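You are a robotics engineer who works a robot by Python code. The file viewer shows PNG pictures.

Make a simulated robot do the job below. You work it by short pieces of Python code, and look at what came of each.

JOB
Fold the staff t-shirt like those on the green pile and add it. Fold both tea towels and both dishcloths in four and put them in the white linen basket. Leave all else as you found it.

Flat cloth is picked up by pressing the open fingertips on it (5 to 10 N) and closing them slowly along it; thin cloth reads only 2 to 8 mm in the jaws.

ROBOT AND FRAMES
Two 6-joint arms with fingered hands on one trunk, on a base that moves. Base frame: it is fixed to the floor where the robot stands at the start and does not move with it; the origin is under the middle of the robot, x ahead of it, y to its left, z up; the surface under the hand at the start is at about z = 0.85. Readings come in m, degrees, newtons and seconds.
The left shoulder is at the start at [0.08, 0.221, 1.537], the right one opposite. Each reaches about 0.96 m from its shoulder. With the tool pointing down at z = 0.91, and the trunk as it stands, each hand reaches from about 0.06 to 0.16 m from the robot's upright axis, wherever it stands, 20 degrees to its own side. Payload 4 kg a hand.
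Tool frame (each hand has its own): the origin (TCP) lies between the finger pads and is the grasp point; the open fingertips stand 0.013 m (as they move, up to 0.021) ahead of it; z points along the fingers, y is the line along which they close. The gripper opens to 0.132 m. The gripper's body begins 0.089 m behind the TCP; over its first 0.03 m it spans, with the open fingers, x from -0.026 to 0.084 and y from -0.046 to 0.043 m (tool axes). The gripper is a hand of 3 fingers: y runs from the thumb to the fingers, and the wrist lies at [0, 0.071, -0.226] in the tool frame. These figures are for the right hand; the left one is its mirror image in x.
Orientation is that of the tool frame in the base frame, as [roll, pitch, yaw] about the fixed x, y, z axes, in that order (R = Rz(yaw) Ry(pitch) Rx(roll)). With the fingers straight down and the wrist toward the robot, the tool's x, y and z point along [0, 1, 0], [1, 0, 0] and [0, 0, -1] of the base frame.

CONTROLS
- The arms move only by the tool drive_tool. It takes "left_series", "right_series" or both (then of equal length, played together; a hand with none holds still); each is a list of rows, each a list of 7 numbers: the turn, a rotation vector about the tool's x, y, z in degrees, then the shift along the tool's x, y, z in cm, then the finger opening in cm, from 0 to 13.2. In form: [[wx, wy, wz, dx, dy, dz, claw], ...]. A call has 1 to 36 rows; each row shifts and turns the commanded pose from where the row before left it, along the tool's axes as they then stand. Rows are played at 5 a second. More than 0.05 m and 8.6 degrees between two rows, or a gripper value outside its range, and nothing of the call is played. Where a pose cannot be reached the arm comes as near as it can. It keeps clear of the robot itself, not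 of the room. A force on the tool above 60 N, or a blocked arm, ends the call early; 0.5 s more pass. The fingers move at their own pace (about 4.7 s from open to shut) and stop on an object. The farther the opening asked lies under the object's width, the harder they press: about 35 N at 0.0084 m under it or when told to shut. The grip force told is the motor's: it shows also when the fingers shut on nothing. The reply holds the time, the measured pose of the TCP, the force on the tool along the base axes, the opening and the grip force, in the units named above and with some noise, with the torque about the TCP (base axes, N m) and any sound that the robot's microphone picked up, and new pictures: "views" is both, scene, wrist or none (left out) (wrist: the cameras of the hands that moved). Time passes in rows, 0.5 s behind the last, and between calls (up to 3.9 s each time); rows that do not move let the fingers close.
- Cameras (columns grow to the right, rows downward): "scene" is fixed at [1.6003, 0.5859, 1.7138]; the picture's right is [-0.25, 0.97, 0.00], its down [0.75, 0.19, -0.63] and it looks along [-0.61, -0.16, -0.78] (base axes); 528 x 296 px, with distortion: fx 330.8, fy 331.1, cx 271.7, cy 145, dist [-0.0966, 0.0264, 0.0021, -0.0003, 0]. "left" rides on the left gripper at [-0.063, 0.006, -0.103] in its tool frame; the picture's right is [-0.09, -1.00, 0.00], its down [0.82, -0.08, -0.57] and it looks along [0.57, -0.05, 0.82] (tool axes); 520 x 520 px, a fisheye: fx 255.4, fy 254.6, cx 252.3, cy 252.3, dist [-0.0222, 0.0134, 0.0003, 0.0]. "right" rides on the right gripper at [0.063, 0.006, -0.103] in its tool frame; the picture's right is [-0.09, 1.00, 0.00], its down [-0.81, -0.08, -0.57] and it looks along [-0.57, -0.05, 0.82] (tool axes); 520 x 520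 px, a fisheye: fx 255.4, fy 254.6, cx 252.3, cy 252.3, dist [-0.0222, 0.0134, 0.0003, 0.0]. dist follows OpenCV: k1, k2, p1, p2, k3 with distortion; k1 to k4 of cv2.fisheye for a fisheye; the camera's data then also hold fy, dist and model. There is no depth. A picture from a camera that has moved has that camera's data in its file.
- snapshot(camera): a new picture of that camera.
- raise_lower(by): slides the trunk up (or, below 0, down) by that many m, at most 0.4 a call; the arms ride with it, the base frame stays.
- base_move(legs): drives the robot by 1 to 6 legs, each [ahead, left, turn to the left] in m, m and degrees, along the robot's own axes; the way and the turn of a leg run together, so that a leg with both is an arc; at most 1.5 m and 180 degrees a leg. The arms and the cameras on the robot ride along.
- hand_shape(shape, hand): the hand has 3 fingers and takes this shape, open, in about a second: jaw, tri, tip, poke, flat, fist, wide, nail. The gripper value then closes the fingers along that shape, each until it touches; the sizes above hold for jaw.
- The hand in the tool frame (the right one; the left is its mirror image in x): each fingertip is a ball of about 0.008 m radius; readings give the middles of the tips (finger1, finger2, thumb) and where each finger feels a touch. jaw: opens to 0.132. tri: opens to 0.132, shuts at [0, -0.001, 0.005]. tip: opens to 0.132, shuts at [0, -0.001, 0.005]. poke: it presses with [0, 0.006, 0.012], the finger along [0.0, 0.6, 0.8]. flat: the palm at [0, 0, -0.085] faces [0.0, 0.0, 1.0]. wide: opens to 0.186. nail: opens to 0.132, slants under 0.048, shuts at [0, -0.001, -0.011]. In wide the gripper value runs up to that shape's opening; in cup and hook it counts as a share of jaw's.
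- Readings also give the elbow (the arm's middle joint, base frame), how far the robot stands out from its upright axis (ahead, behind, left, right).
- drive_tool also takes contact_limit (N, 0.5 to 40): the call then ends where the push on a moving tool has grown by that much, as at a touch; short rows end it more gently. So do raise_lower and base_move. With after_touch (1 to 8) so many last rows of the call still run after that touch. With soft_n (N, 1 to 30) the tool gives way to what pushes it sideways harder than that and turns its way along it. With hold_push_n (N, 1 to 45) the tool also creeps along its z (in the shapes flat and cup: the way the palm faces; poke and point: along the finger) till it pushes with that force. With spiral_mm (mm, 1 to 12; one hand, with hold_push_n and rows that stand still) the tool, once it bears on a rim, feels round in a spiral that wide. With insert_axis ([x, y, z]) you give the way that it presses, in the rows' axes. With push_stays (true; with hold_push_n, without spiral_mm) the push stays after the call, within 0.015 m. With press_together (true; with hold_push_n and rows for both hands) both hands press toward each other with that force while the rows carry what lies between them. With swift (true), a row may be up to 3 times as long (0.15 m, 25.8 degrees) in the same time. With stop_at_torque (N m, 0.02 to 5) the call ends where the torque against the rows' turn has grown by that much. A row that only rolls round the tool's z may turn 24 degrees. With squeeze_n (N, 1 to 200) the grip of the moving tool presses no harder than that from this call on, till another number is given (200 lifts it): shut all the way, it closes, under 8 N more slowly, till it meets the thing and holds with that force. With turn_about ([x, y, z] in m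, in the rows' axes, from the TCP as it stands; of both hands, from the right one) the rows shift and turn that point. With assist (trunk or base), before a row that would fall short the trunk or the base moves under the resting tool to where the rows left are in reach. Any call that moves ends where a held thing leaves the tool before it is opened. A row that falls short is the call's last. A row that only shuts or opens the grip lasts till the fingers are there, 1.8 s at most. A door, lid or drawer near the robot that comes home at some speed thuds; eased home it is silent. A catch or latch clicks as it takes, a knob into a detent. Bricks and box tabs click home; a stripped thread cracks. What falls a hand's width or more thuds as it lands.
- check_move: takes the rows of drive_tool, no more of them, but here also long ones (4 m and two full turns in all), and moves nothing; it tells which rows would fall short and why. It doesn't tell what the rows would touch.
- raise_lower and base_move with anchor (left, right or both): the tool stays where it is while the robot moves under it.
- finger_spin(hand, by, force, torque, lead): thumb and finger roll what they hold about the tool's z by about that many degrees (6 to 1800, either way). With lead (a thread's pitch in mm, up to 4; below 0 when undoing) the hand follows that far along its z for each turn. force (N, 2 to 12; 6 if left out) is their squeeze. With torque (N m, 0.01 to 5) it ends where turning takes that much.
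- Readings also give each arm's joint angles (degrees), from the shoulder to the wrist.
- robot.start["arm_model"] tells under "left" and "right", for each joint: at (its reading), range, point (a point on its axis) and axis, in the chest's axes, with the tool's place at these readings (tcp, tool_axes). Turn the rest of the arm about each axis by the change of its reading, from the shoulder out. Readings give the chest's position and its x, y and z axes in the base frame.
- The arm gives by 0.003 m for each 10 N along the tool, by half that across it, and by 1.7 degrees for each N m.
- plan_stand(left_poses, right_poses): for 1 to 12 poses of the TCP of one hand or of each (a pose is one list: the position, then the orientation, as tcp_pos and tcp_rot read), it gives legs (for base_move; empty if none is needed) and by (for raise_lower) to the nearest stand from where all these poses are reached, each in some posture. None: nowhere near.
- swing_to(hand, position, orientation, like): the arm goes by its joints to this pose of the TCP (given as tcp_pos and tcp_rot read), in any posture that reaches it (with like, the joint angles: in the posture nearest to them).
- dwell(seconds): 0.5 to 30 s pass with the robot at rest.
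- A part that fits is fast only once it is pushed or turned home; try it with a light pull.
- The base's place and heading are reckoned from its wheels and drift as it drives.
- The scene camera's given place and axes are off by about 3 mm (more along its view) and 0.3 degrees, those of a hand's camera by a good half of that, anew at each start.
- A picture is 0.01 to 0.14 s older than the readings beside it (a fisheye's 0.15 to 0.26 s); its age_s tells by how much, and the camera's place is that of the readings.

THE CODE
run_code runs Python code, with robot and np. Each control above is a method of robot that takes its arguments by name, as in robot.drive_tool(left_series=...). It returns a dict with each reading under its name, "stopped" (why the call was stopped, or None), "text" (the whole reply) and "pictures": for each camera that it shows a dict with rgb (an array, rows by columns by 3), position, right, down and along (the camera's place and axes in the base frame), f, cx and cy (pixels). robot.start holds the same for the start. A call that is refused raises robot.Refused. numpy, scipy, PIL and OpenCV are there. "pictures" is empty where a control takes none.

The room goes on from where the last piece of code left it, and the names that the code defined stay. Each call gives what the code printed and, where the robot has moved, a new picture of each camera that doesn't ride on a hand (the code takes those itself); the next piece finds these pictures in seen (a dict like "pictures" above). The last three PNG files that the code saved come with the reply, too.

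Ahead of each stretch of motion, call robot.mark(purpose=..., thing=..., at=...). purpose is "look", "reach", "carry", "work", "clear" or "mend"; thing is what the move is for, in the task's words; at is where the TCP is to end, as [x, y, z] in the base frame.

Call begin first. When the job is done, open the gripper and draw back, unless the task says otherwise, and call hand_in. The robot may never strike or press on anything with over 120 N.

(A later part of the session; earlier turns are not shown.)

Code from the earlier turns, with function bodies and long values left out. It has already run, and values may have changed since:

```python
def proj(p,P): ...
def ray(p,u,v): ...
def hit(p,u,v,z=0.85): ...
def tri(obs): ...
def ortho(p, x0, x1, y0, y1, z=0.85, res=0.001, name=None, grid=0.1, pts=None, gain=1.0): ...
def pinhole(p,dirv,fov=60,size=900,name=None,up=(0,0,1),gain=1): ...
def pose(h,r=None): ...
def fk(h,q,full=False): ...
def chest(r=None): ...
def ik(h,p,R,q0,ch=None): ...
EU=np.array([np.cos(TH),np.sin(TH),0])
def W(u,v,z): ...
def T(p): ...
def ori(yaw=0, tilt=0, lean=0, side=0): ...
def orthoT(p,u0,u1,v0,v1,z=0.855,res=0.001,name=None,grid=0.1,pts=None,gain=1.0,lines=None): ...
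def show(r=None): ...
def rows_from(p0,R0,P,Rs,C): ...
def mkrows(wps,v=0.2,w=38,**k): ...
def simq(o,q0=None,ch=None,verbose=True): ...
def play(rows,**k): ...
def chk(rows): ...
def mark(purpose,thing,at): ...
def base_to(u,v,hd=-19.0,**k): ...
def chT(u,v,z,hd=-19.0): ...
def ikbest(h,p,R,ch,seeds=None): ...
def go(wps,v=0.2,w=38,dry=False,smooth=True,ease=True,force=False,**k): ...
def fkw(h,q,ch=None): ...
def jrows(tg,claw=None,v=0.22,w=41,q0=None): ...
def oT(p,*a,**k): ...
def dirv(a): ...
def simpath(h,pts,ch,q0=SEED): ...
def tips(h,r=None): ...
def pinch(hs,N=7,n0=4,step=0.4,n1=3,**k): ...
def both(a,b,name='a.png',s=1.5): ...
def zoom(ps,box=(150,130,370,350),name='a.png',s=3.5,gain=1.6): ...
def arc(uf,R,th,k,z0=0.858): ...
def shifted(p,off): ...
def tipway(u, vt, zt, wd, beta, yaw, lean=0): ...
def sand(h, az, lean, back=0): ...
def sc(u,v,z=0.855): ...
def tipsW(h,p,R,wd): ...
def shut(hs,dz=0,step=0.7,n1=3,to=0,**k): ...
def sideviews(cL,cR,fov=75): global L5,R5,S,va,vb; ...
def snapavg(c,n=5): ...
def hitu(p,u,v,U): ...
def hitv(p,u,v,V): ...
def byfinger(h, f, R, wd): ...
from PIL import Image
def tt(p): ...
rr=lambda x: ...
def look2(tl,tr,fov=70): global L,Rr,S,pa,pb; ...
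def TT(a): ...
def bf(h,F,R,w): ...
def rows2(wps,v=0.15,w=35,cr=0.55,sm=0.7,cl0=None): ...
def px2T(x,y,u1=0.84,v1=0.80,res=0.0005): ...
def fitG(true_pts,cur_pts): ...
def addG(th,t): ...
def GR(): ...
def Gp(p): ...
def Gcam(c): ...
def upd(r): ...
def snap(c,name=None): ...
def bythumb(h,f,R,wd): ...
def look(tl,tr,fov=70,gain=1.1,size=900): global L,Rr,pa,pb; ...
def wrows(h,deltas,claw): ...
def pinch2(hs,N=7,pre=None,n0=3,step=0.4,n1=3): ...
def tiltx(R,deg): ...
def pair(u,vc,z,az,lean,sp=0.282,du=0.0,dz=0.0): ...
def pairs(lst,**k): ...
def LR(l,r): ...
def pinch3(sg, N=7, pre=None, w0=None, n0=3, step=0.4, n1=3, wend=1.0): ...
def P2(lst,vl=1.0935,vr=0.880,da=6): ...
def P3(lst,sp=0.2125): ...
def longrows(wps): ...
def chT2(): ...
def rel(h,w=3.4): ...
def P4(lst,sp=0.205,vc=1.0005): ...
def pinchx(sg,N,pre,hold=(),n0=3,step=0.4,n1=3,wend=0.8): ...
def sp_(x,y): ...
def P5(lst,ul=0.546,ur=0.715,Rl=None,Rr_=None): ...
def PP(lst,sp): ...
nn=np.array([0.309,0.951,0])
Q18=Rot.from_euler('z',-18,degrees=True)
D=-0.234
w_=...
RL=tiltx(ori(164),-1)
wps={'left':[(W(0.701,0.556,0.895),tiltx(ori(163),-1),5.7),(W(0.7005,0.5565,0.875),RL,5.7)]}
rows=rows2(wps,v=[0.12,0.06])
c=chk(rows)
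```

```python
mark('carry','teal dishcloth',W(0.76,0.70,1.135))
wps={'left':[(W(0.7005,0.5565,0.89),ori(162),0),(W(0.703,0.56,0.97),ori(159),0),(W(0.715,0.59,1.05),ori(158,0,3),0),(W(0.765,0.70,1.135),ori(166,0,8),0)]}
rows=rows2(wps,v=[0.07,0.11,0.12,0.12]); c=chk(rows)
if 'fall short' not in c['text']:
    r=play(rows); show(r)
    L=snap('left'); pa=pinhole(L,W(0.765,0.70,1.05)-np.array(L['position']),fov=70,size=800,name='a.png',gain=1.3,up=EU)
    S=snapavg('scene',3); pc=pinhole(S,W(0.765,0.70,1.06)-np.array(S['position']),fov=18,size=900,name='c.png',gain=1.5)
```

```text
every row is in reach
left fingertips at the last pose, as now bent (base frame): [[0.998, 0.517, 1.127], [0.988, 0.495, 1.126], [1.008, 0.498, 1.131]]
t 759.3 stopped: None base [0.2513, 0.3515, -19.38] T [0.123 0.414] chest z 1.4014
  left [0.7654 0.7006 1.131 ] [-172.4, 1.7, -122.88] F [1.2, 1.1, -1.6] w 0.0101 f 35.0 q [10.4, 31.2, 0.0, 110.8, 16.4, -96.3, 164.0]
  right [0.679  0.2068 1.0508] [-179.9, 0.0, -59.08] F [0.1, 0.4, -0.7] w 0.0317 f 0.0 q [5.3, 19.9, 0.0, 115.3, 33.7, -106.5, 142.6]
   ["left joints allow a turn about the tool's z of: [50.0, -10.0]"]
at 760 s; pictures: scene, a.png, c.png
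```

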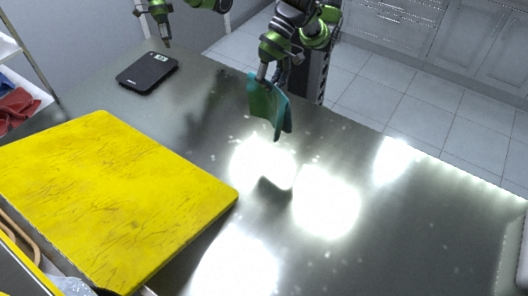

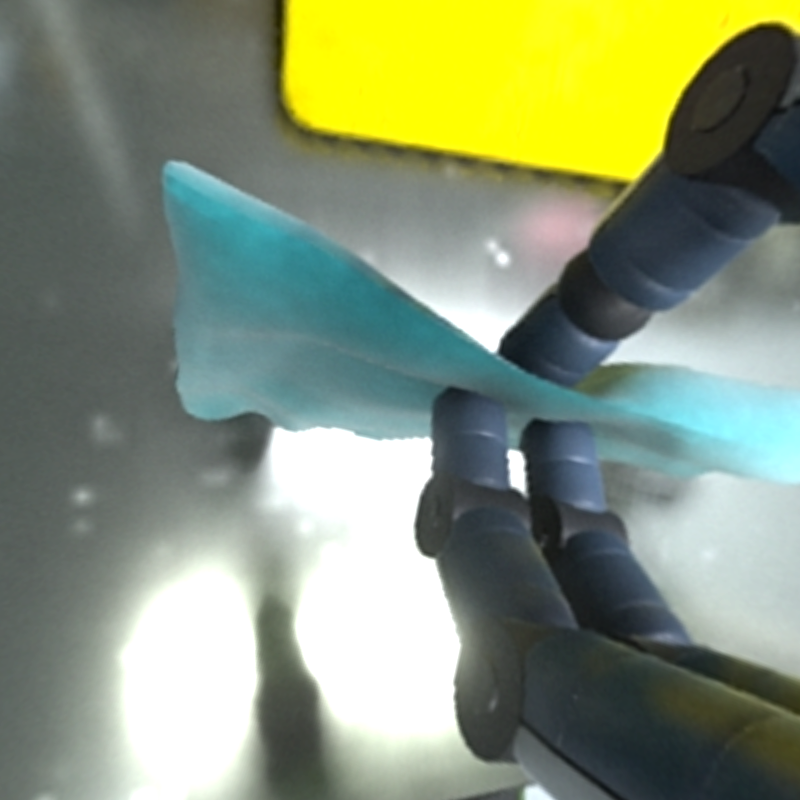

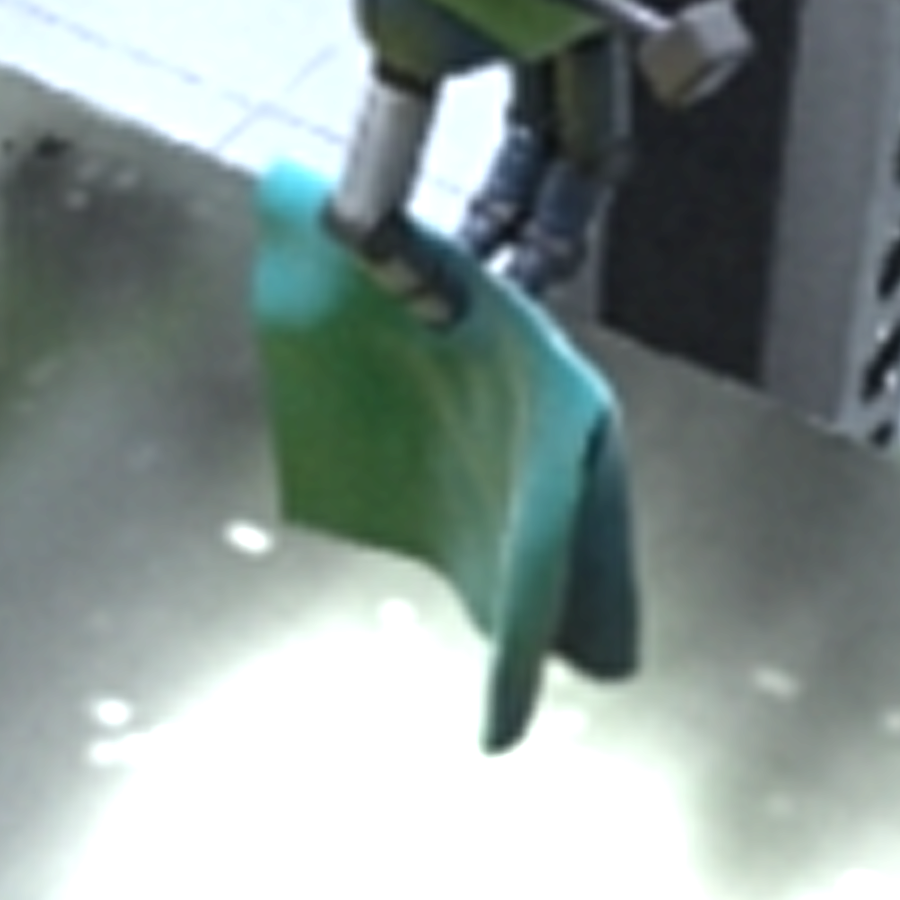

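```python
mark('carry','teal dishcloth',W(0.712,1.737,1.131))
r=base_to(0.07,1.445)
L=snapavg('left',2); Rr=snapavg('right',2); both(L,Rr,'a.png')
orthoT(L,0.42,0.86,1.44,1.94,z=0.95,res=0.0006,gain=1.1,grid=0.05,name='b.png')
orthoT(L,0.42,0.86,1.44,1.94,z=0.875,res=0.0006,gain=1.1,grid=0.05,name='c.png');
```

```text
t 766.0 stopped: None base [0.5356, 1.3362, -18.38] T [0.071 1.438] chest z 1.4014
  left [0.7057 1.7352 1.1313] [-172.4, 1.9, -121.58] F [1.4, 1.5, -1.5] w 0.0101 f 34.9 q [10.4, 31.2, 0.0, 110.9, 16.4, -96.3, 164.0]
  right [0.6303 1.2396 1.0505] [-179.9, 0.1, -57.88] F [0.5, -0.1, -0.2] w 0.0317 f 0.1 q [5.3, 19.9, 0.0, 115.3, 33.7, -106.5, 142.6]
at 767 s; pictures: scene, a.png, b.png, c.png
```

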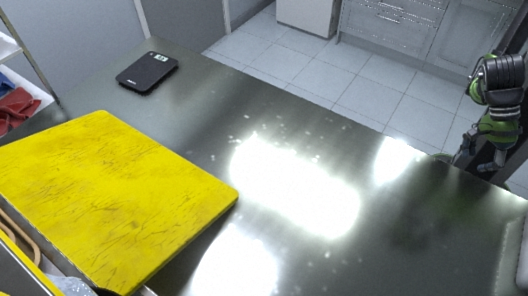

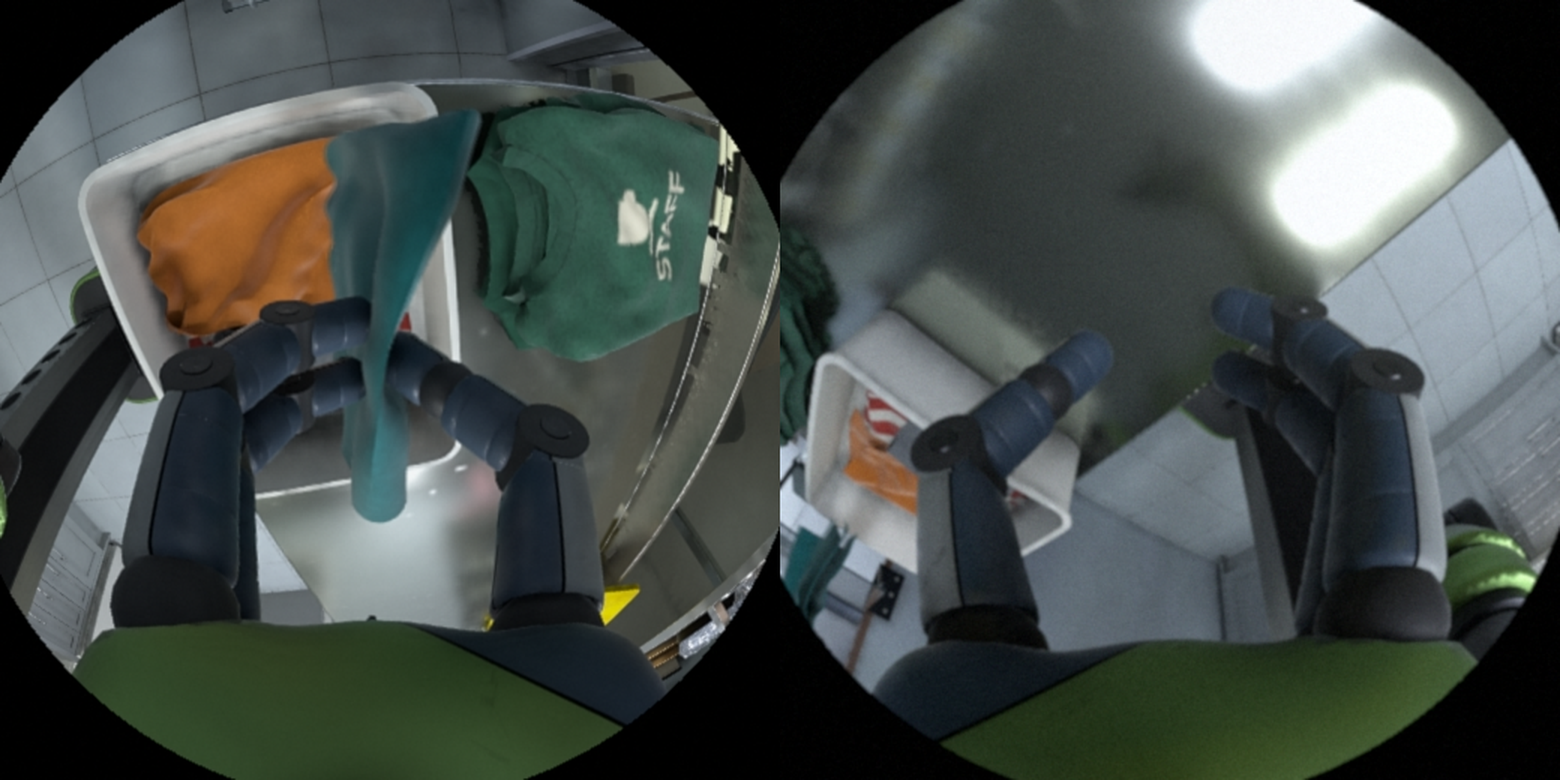

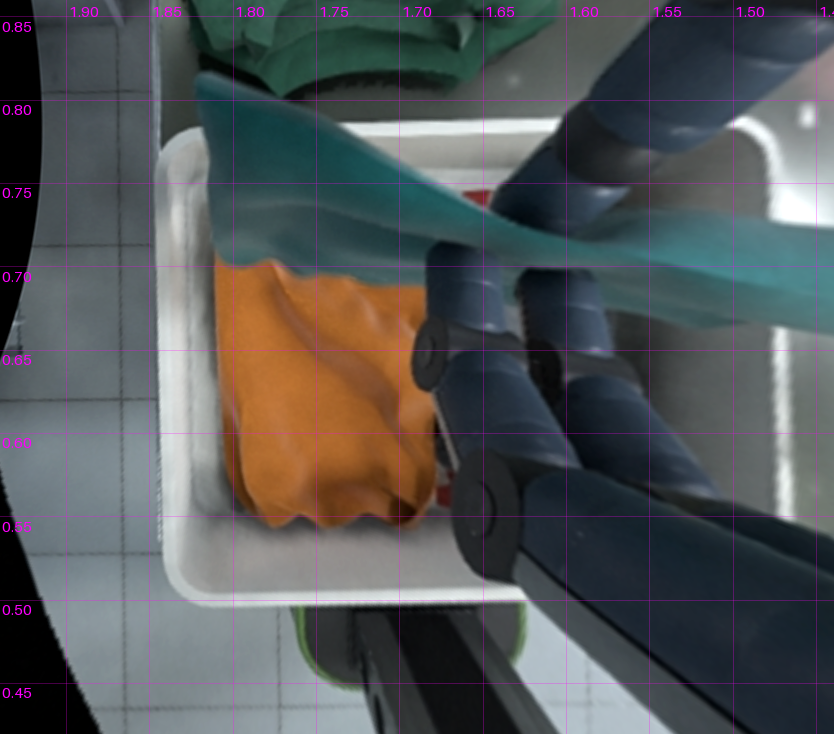

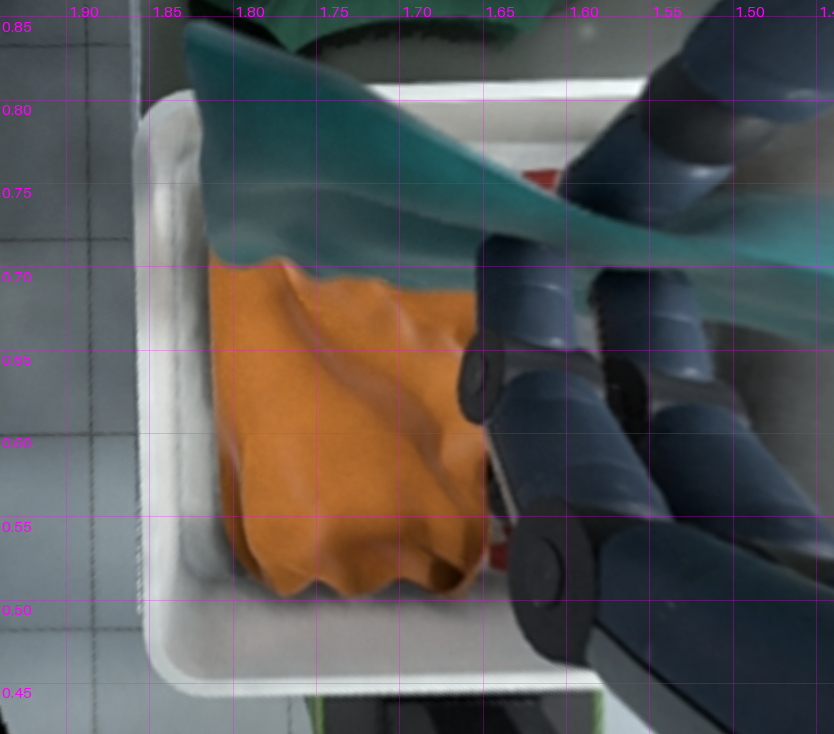

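```python
V0=1.728; Q=ori(176)
mark('carry','teal dishcloth',W(0.566,V0,0.895))
wps={'left':[(W(0.708,V0,1.09),ori(173,0,2),0),(W(0.72,V0,1.04),ori(175),0),(W(0.702,V0,1.018),Q,0),(W(0.654,V0,0.99),Q,0),(W(0.603,V0,0.94),Q,0),(W(0.576,V0,0.908),Q,0),(W(0.566,V0,0.895),Q,0)]}
rows=rows2(wps,v=[0.08,0.07,0.06,0.08,0.08,0.07,0.04]); c=chk(rows)
if 'fall short' not in c['text']:
    r=play(rows); show(r)
    L=snap('left'); pa=pinhole(L,W(0.62,V0,0.88)-np.array(L['position']),fov=90,size=900,name='a.png',gain=1.4,up=EU)
```

```text
every row is in reach
left fingertips at the last pose, as now bent (base frame): [[1.016, 1.563, 0.892], [1.01, 1.54, 0.892], [1.029, 1.547, 0.894]]
t 772.0 stopped: None base [0.5357, 1.3364, -18.38] T [0.071 1.438] chest z 1.4014
  left [0.566  1.7292 0.8953] [-179.9, -0.2, -112.88] F [1.3, 1.0, -1.3] w 0.0101 f 34.7 q [11.2, -2.0, 0.0, 114.6, 10.8, -73.8, 164.7]
  right [0.6302 1.2407 1.0509] [-179.9, 0.0, -57.88] F [0.3, -0.1, -0.3] w 0.0317 f 0.1 q [5.3, 20.0, 0.0, 115.1, 33.6, -106.5, 142.6]
   ["left joints allow a turn about the tool's z of: [80.0, 0.0]"]
at 772 s; pictures: scene, a.png
```

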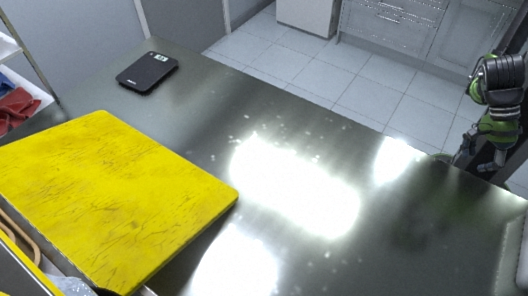

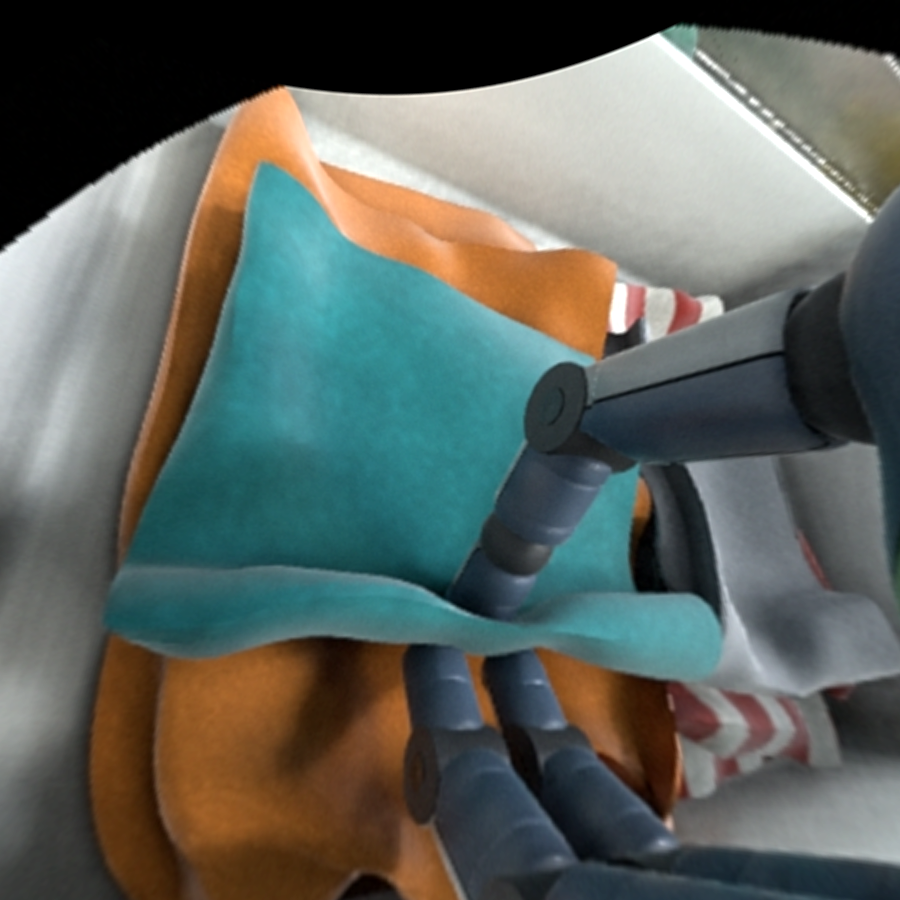

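```python
mark('clear','teal dishcloth',W(0.59,1.66,1.06))
wps={'left':[(W(0.566,V0,0.893),Q,1.0),(W(0.567,V0,0.893),Q,3.4),(W(0.567,V0,0.895),Q,3.4),(W(0.568,V0,0.94),Q,3.4),(W(0.575,1.71,1.0),ori(166),3.6),(W(0.57,1.67,1.06),ori(150),4.5)]}
rows=rows2(wps,v=[0.03,0.05,0.006,0.08,0.12,0.14],cl0={'left':1.0}); c=chk(rows)
if 'fall short' not in c['text']:
    r=play(rows); show(r)
    L=snapavg('left',4); pa=pinhole(L,W(0.64,1.68,0.88)-np.array(L['position']),fov=75,size=900,name='a.png',gain=1.3,up=EU)
    orthoT(L,0.47,0.82,1.44,1.87,z=0.88,res=0.0005,gain=1.3,grid=0.05,name='b.png')
    Rr=snapavg('right',4); pb=pinhole(Rr,W(0.64,1.70,0.90)-np.array(Rr['position']),fov=35,size=900,name='c.png',gain=1.2)
```

```text
every row is in reach
left fingertips at the last pose, as now bent (base frame): [[1.014, 1.505, 1.056], [0.998, 1.487, 1.056], [1.019, 1.485, 1.058]]
t 777.1 stopped: None base [0.5357, 1.3363, -18.38] T [0.071 1.438] chest z 1.4014
  left [0.5697 1.6694 1.0594] [179.8, 0.3, -139.38] F [1.0, 1.2, -0.5] w 0.0434 f 0.0 q [6.1, 12.6, 0.0, 128.6, 23.7, -106.0, 156.4]
  right [0.6303 1.2405 1.0507] [-179.9, 0.0, -57.88] F [0.3, 0.3, -0.5] w 0.0317 f 0.1 q [5.3, 19.9, 0.0, 115.2, 33.7, -106.5, 142.6]
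   ["left joints allow a turn about the tool's z of: [20.0, -20.0]"]
at 777 s; pictures: scene, a.png, b.png, c.png
```

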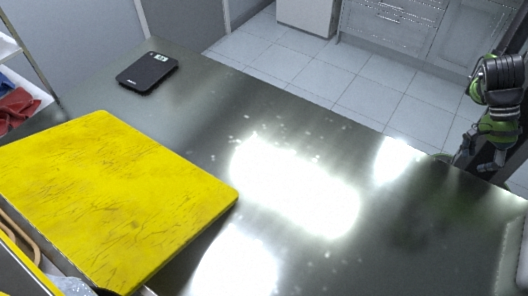

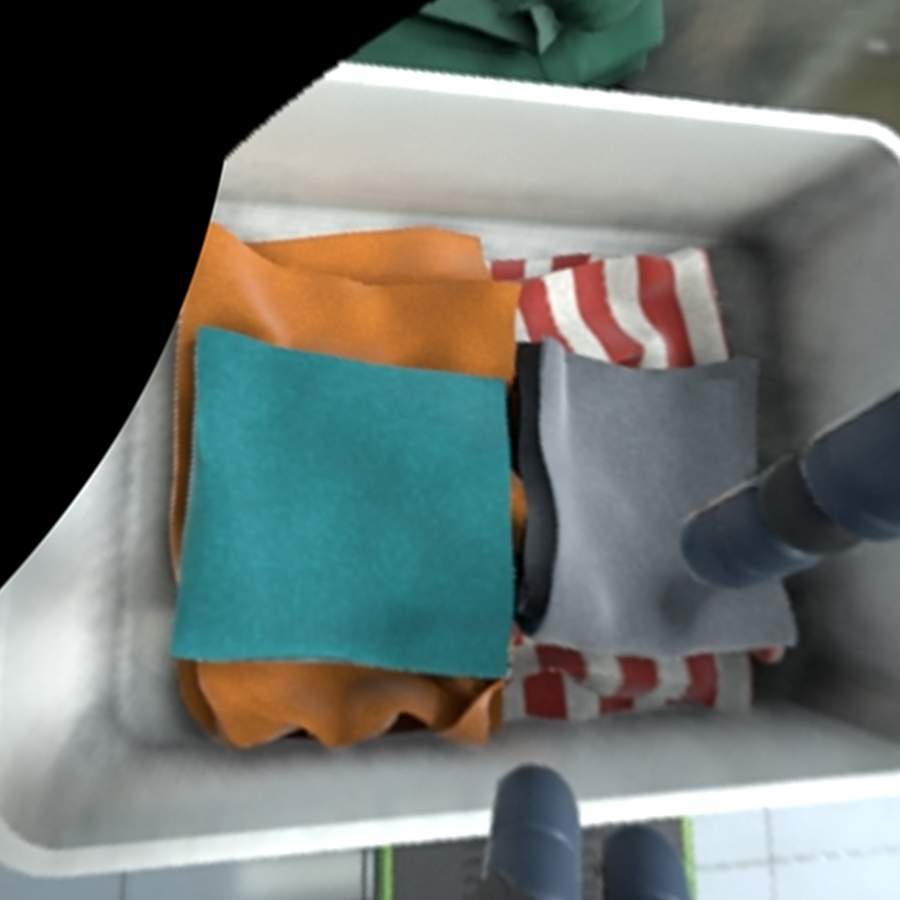

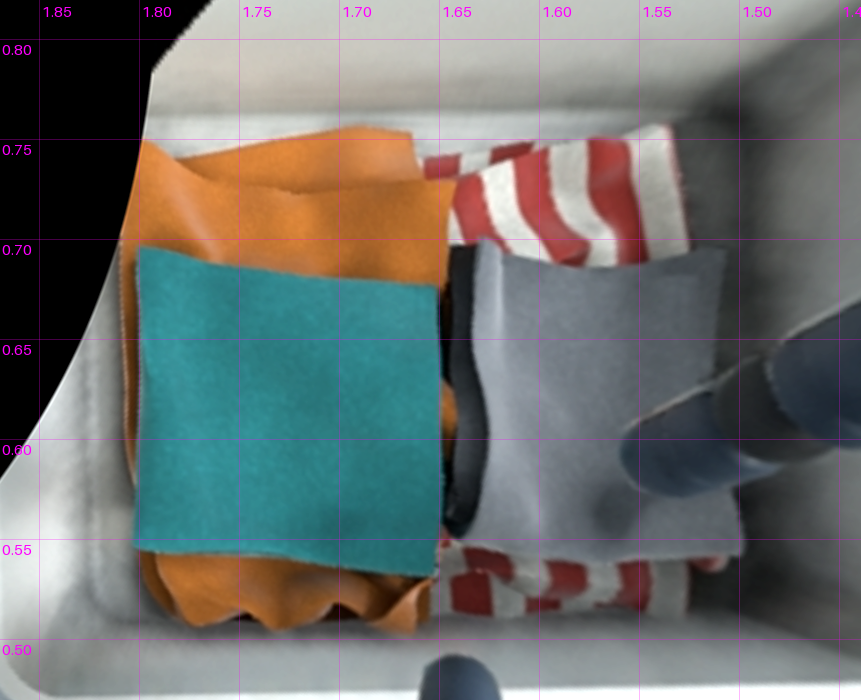

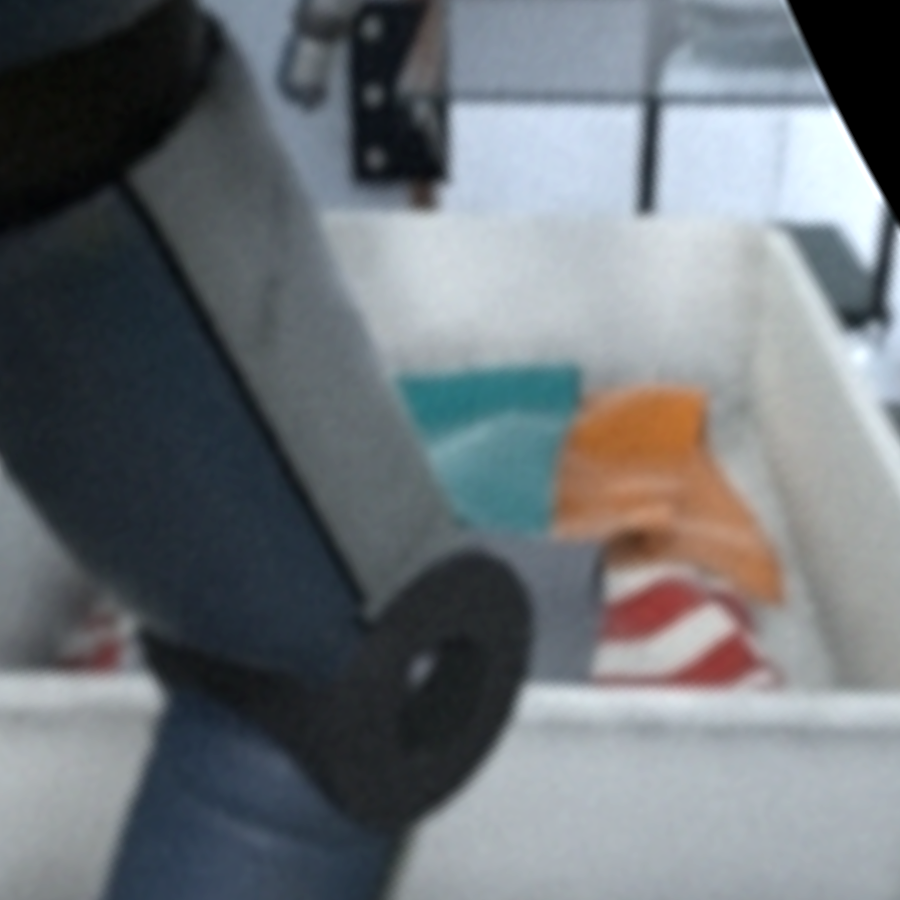

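```python
for n_,a_,b_ in (('grey far-left top',(545,338),(604,543)),('teal far-left',(198,327),(580,367)),('orange far-left',(212,224),(705,393)),('orange top corner',(521,283),(672,512)),('orange bottom corner',(482,238),(782,602))):
    X,e=tri([(pa,*a_),(pb,*b_)]); print(n_,tt(X),e)
Image.fromarray(np.clip(L['rgb']*1.3,0,255).astype(np.uint8)).resize((1040,1040),Image.LANCZOS).save('a.png')
```

```text
grey far-left top [0.697 1.635 0.897] [array([-0.2, -4.9]), array([-6.4,  2. ])]
teal far-left [0.692 1.797 0.895] [array([-0.4, -2.1]), array([-2. ,  0.7])]
orange far-left [0.749 1.798 0.883] [array([-0.6, -3.2]), array([-2.9,  1.5])]
orange top corner [0.721 1.649 0.903] [array([-0.1, -4.5]), array([-5.5,  2.2])]
orange bottom corner [0.767 1.659 0.86 ] [array([-0.1, -3.5]), array([-4.5,  2.1])]
at 777 s; pictures: a.png
```

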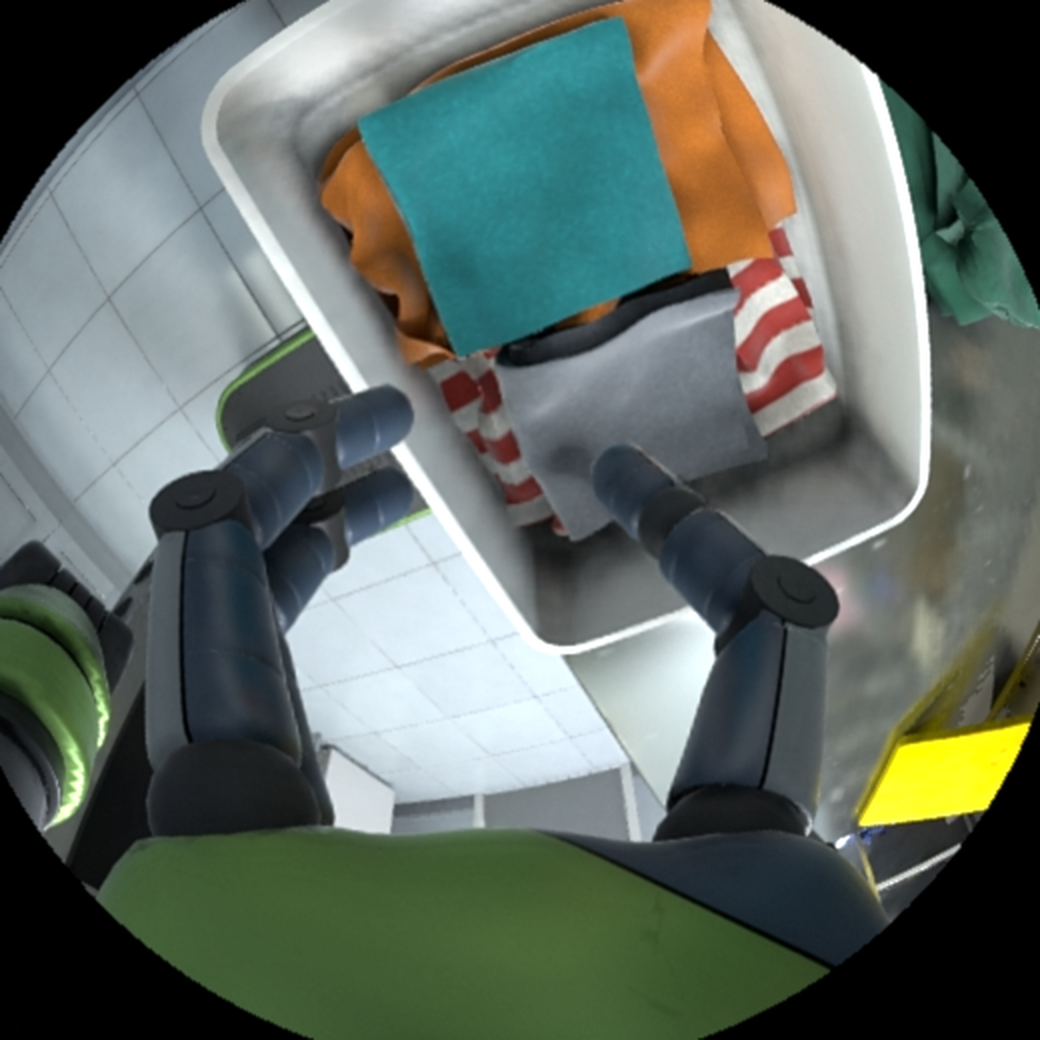

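```python
mark('clear','white linen basket',W(0.50,1.66,1.13))
for zl,ul,ln in ((1.14,0.50,14),(1.13,0.52,14),(1.12,0.54,12)):
    wps={'left':[(W(ul,1.68,zl),ori(148,0,ln),9.0)],'right':[(W(ul,1.20,zl),ori(-148,0,ln),9.0)]}
    rows=rows2(wps,v=0.1); c=chk(rows)
    if 'fall short' not in c['text']: break
if 'fall short' not in c['text']:
    r=play(rows); show(r)
    L=snapavg('left',4); Rr=snapavg('right',4)
    pa=pinhole(L,W(0.82,1.70,0.88)-np.array(L['position']),fov=85,size=1000,name='a.png',gain=1.3)
    S=snapavg('scene',6); S0=robot.start['pictures']['scene']['rgb']
    Image.fromarray(np.vstack([S0,S['rgb']])).resize((1056,1184),Image.LANCZOS).save('b.png')
```

```text
left hand would fall short: row 10, 11, 12 (row 10: joint 3 at its end (1 is at the shoulder); short by 0.005 m and 1.0 degrees; the last pose is in reach with the trunk moved by 0.1 m; with assist the robot looks for a place from which the rows are in reach)
right hand would fall short: row 11, 12 (row 11: joint 3 at its end (1 is at the shoulder); short by 0.014 m and 2.0 degrees; the last pose is in reach with the trunk moved by 0.1 m; with assist the robot looks for a place from which the rows are in reach)
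left fingertips at the last pose, as now bent (base frame): [[0.935, 1.544, 1.13], [0.919, 1.527, 1.127], [0.97, 1.493, 1.142]]
right fingertips at the last pose, as now bent (base frame): [[0.829, 1.026, 1.131], [0.821, 1.049, 1.129], [0.869, 1.054, 1.141]]
left hand would fall short: row 12 (row 12: joint 3 at its end (1 is at the shoulder); short by 0.004 m and 1.0 degrees; the last pose is in reach with the trunk moved by 0.05 m; with assist the robot looks for a place from which the rows are in reach)
right hand would fall short: row 12 (row 12: joint 3 at its end (1 is at the shoulder); short by 0.009 m and 2.0 degrees; the last pose is in reach with the trunk moved by 0.05 m; with assist the robot looks for a place from which the rows are in reach)
left fingertips at the last pose, as now bent (base frame): [[0.955, 1.54, 1.12], [0.939, 1.523, 1.117], [0.99, 1.489, 1.132]]
right fingertips at the last pose, as now bent (base frame): [[0.849, 1.022, 1.121], [0.84, 1.044, 1.119], [0.889, 1.05, 1.131]]
every row is in reach
left fingertips at the last pose, as now bent (base frame): [[0.974, 1.536, 1.111], [0.958, 1.518, 1.108], [1.01, 1.484, 1.12]]
right fingertips at the last pose, as now bent (base frame): [[0.868, 1.018, 1.111], [0.86, 1.04, 1.11], [0.908, 1.046, 1.121]]
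t 780.0 stopped: None base [0.5357, 1.3364, -18.38] T [0.071 1.438] chest z 1.4014
  left [0.54   1.6801 1.12  ] [-169.7, 6.1, -140.48] F [1.1, 1.2, -1.4] w 0.0917 f 0.0 q [10.6, 10.6, 0.0, 142.9, 29.8, -107.2, 155.4]
  right [0.5393 1.2002 1.12  ] [-169.9, -6.2, -77.58] F [0.7, 0.3, -0.6] w 0.0905 f 0.0 q [12.2, 9.8, 0.0, 144.2, 29.5, -107.8, 155.7]
   ["left joints allow a turn about the tool's z of: [20.0, -20.0]", "right joints allow a turn about the tool's z of: [20.0, -20.0]"]
at 780 s; pictures: scene, a.png, b.png
```

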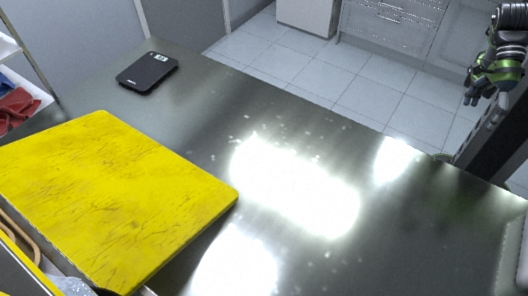

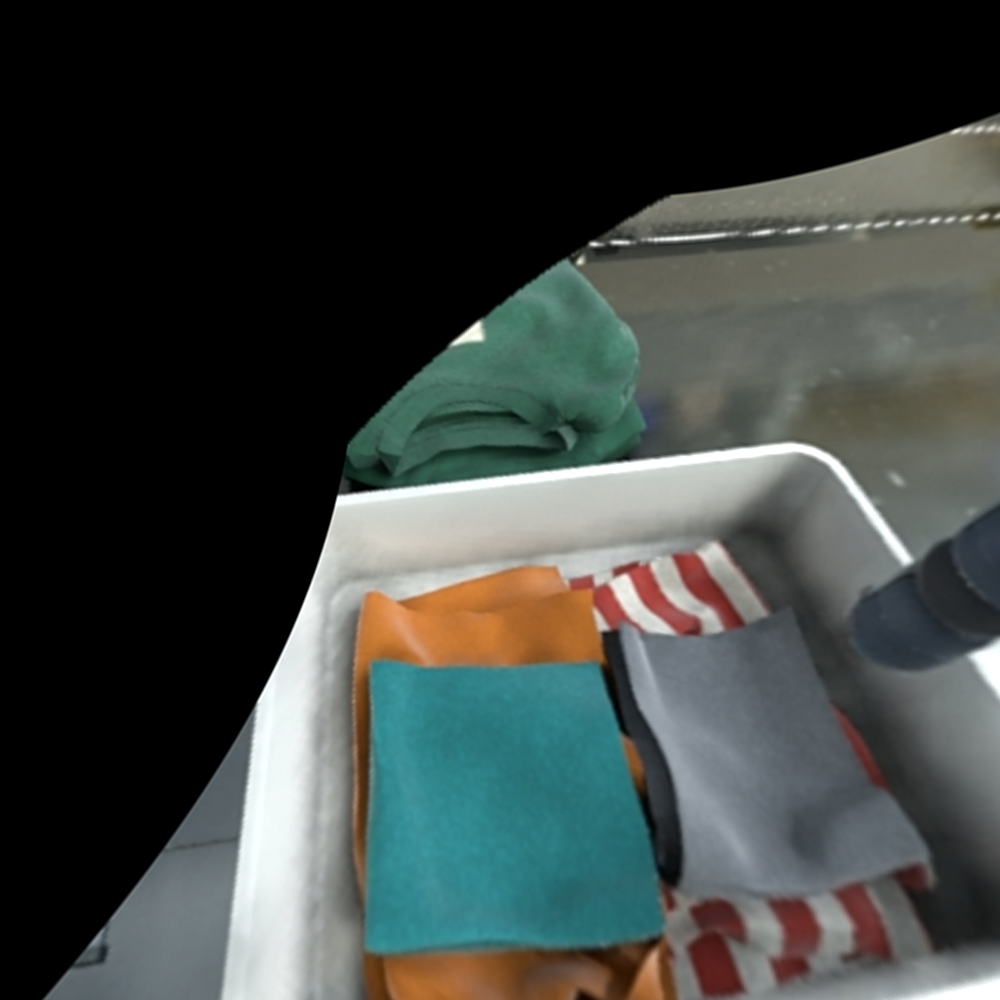

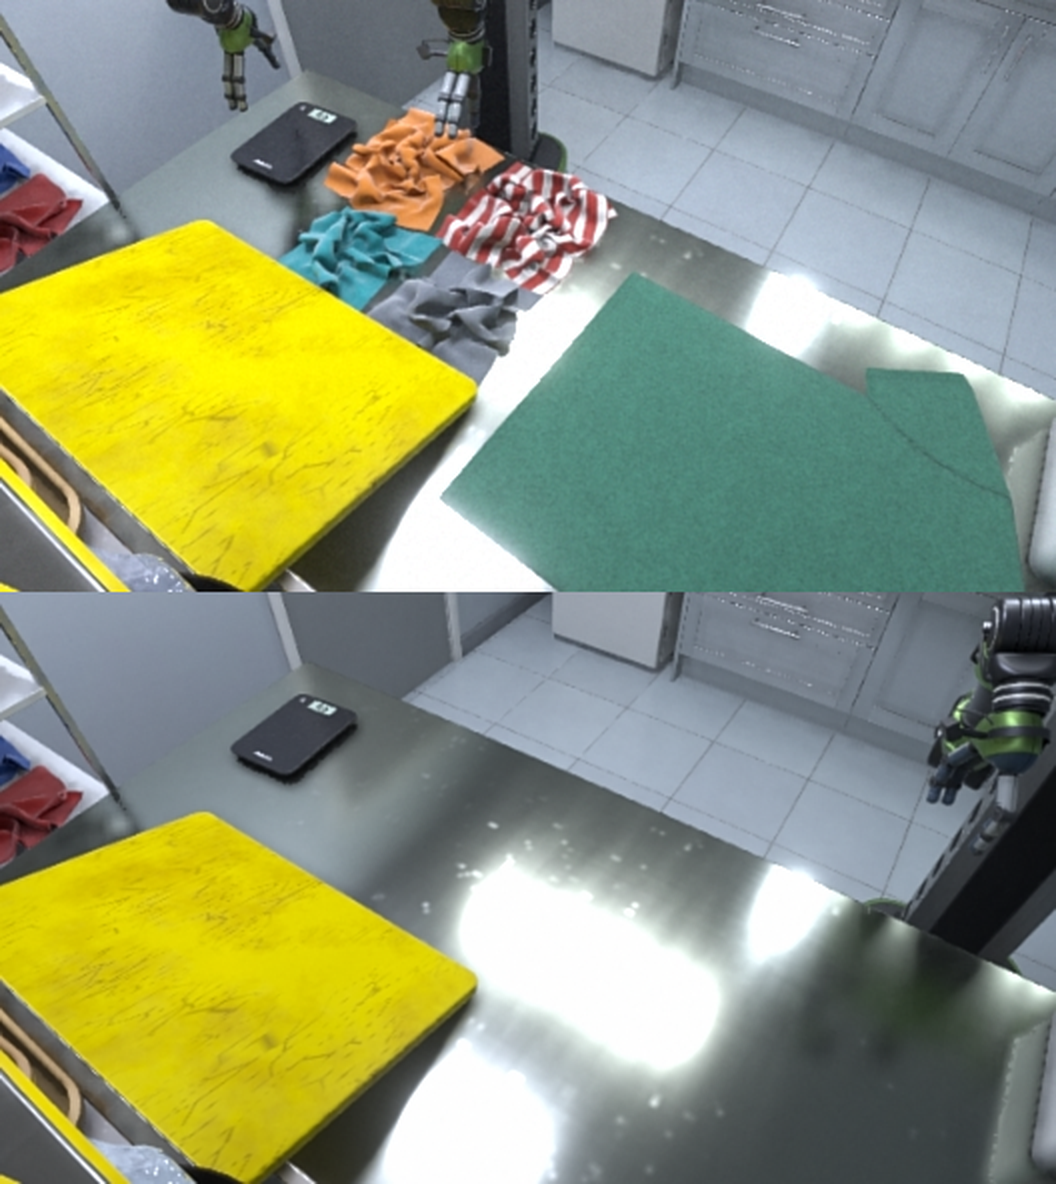

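Request:
hand_in()

```text
Handed in.
```

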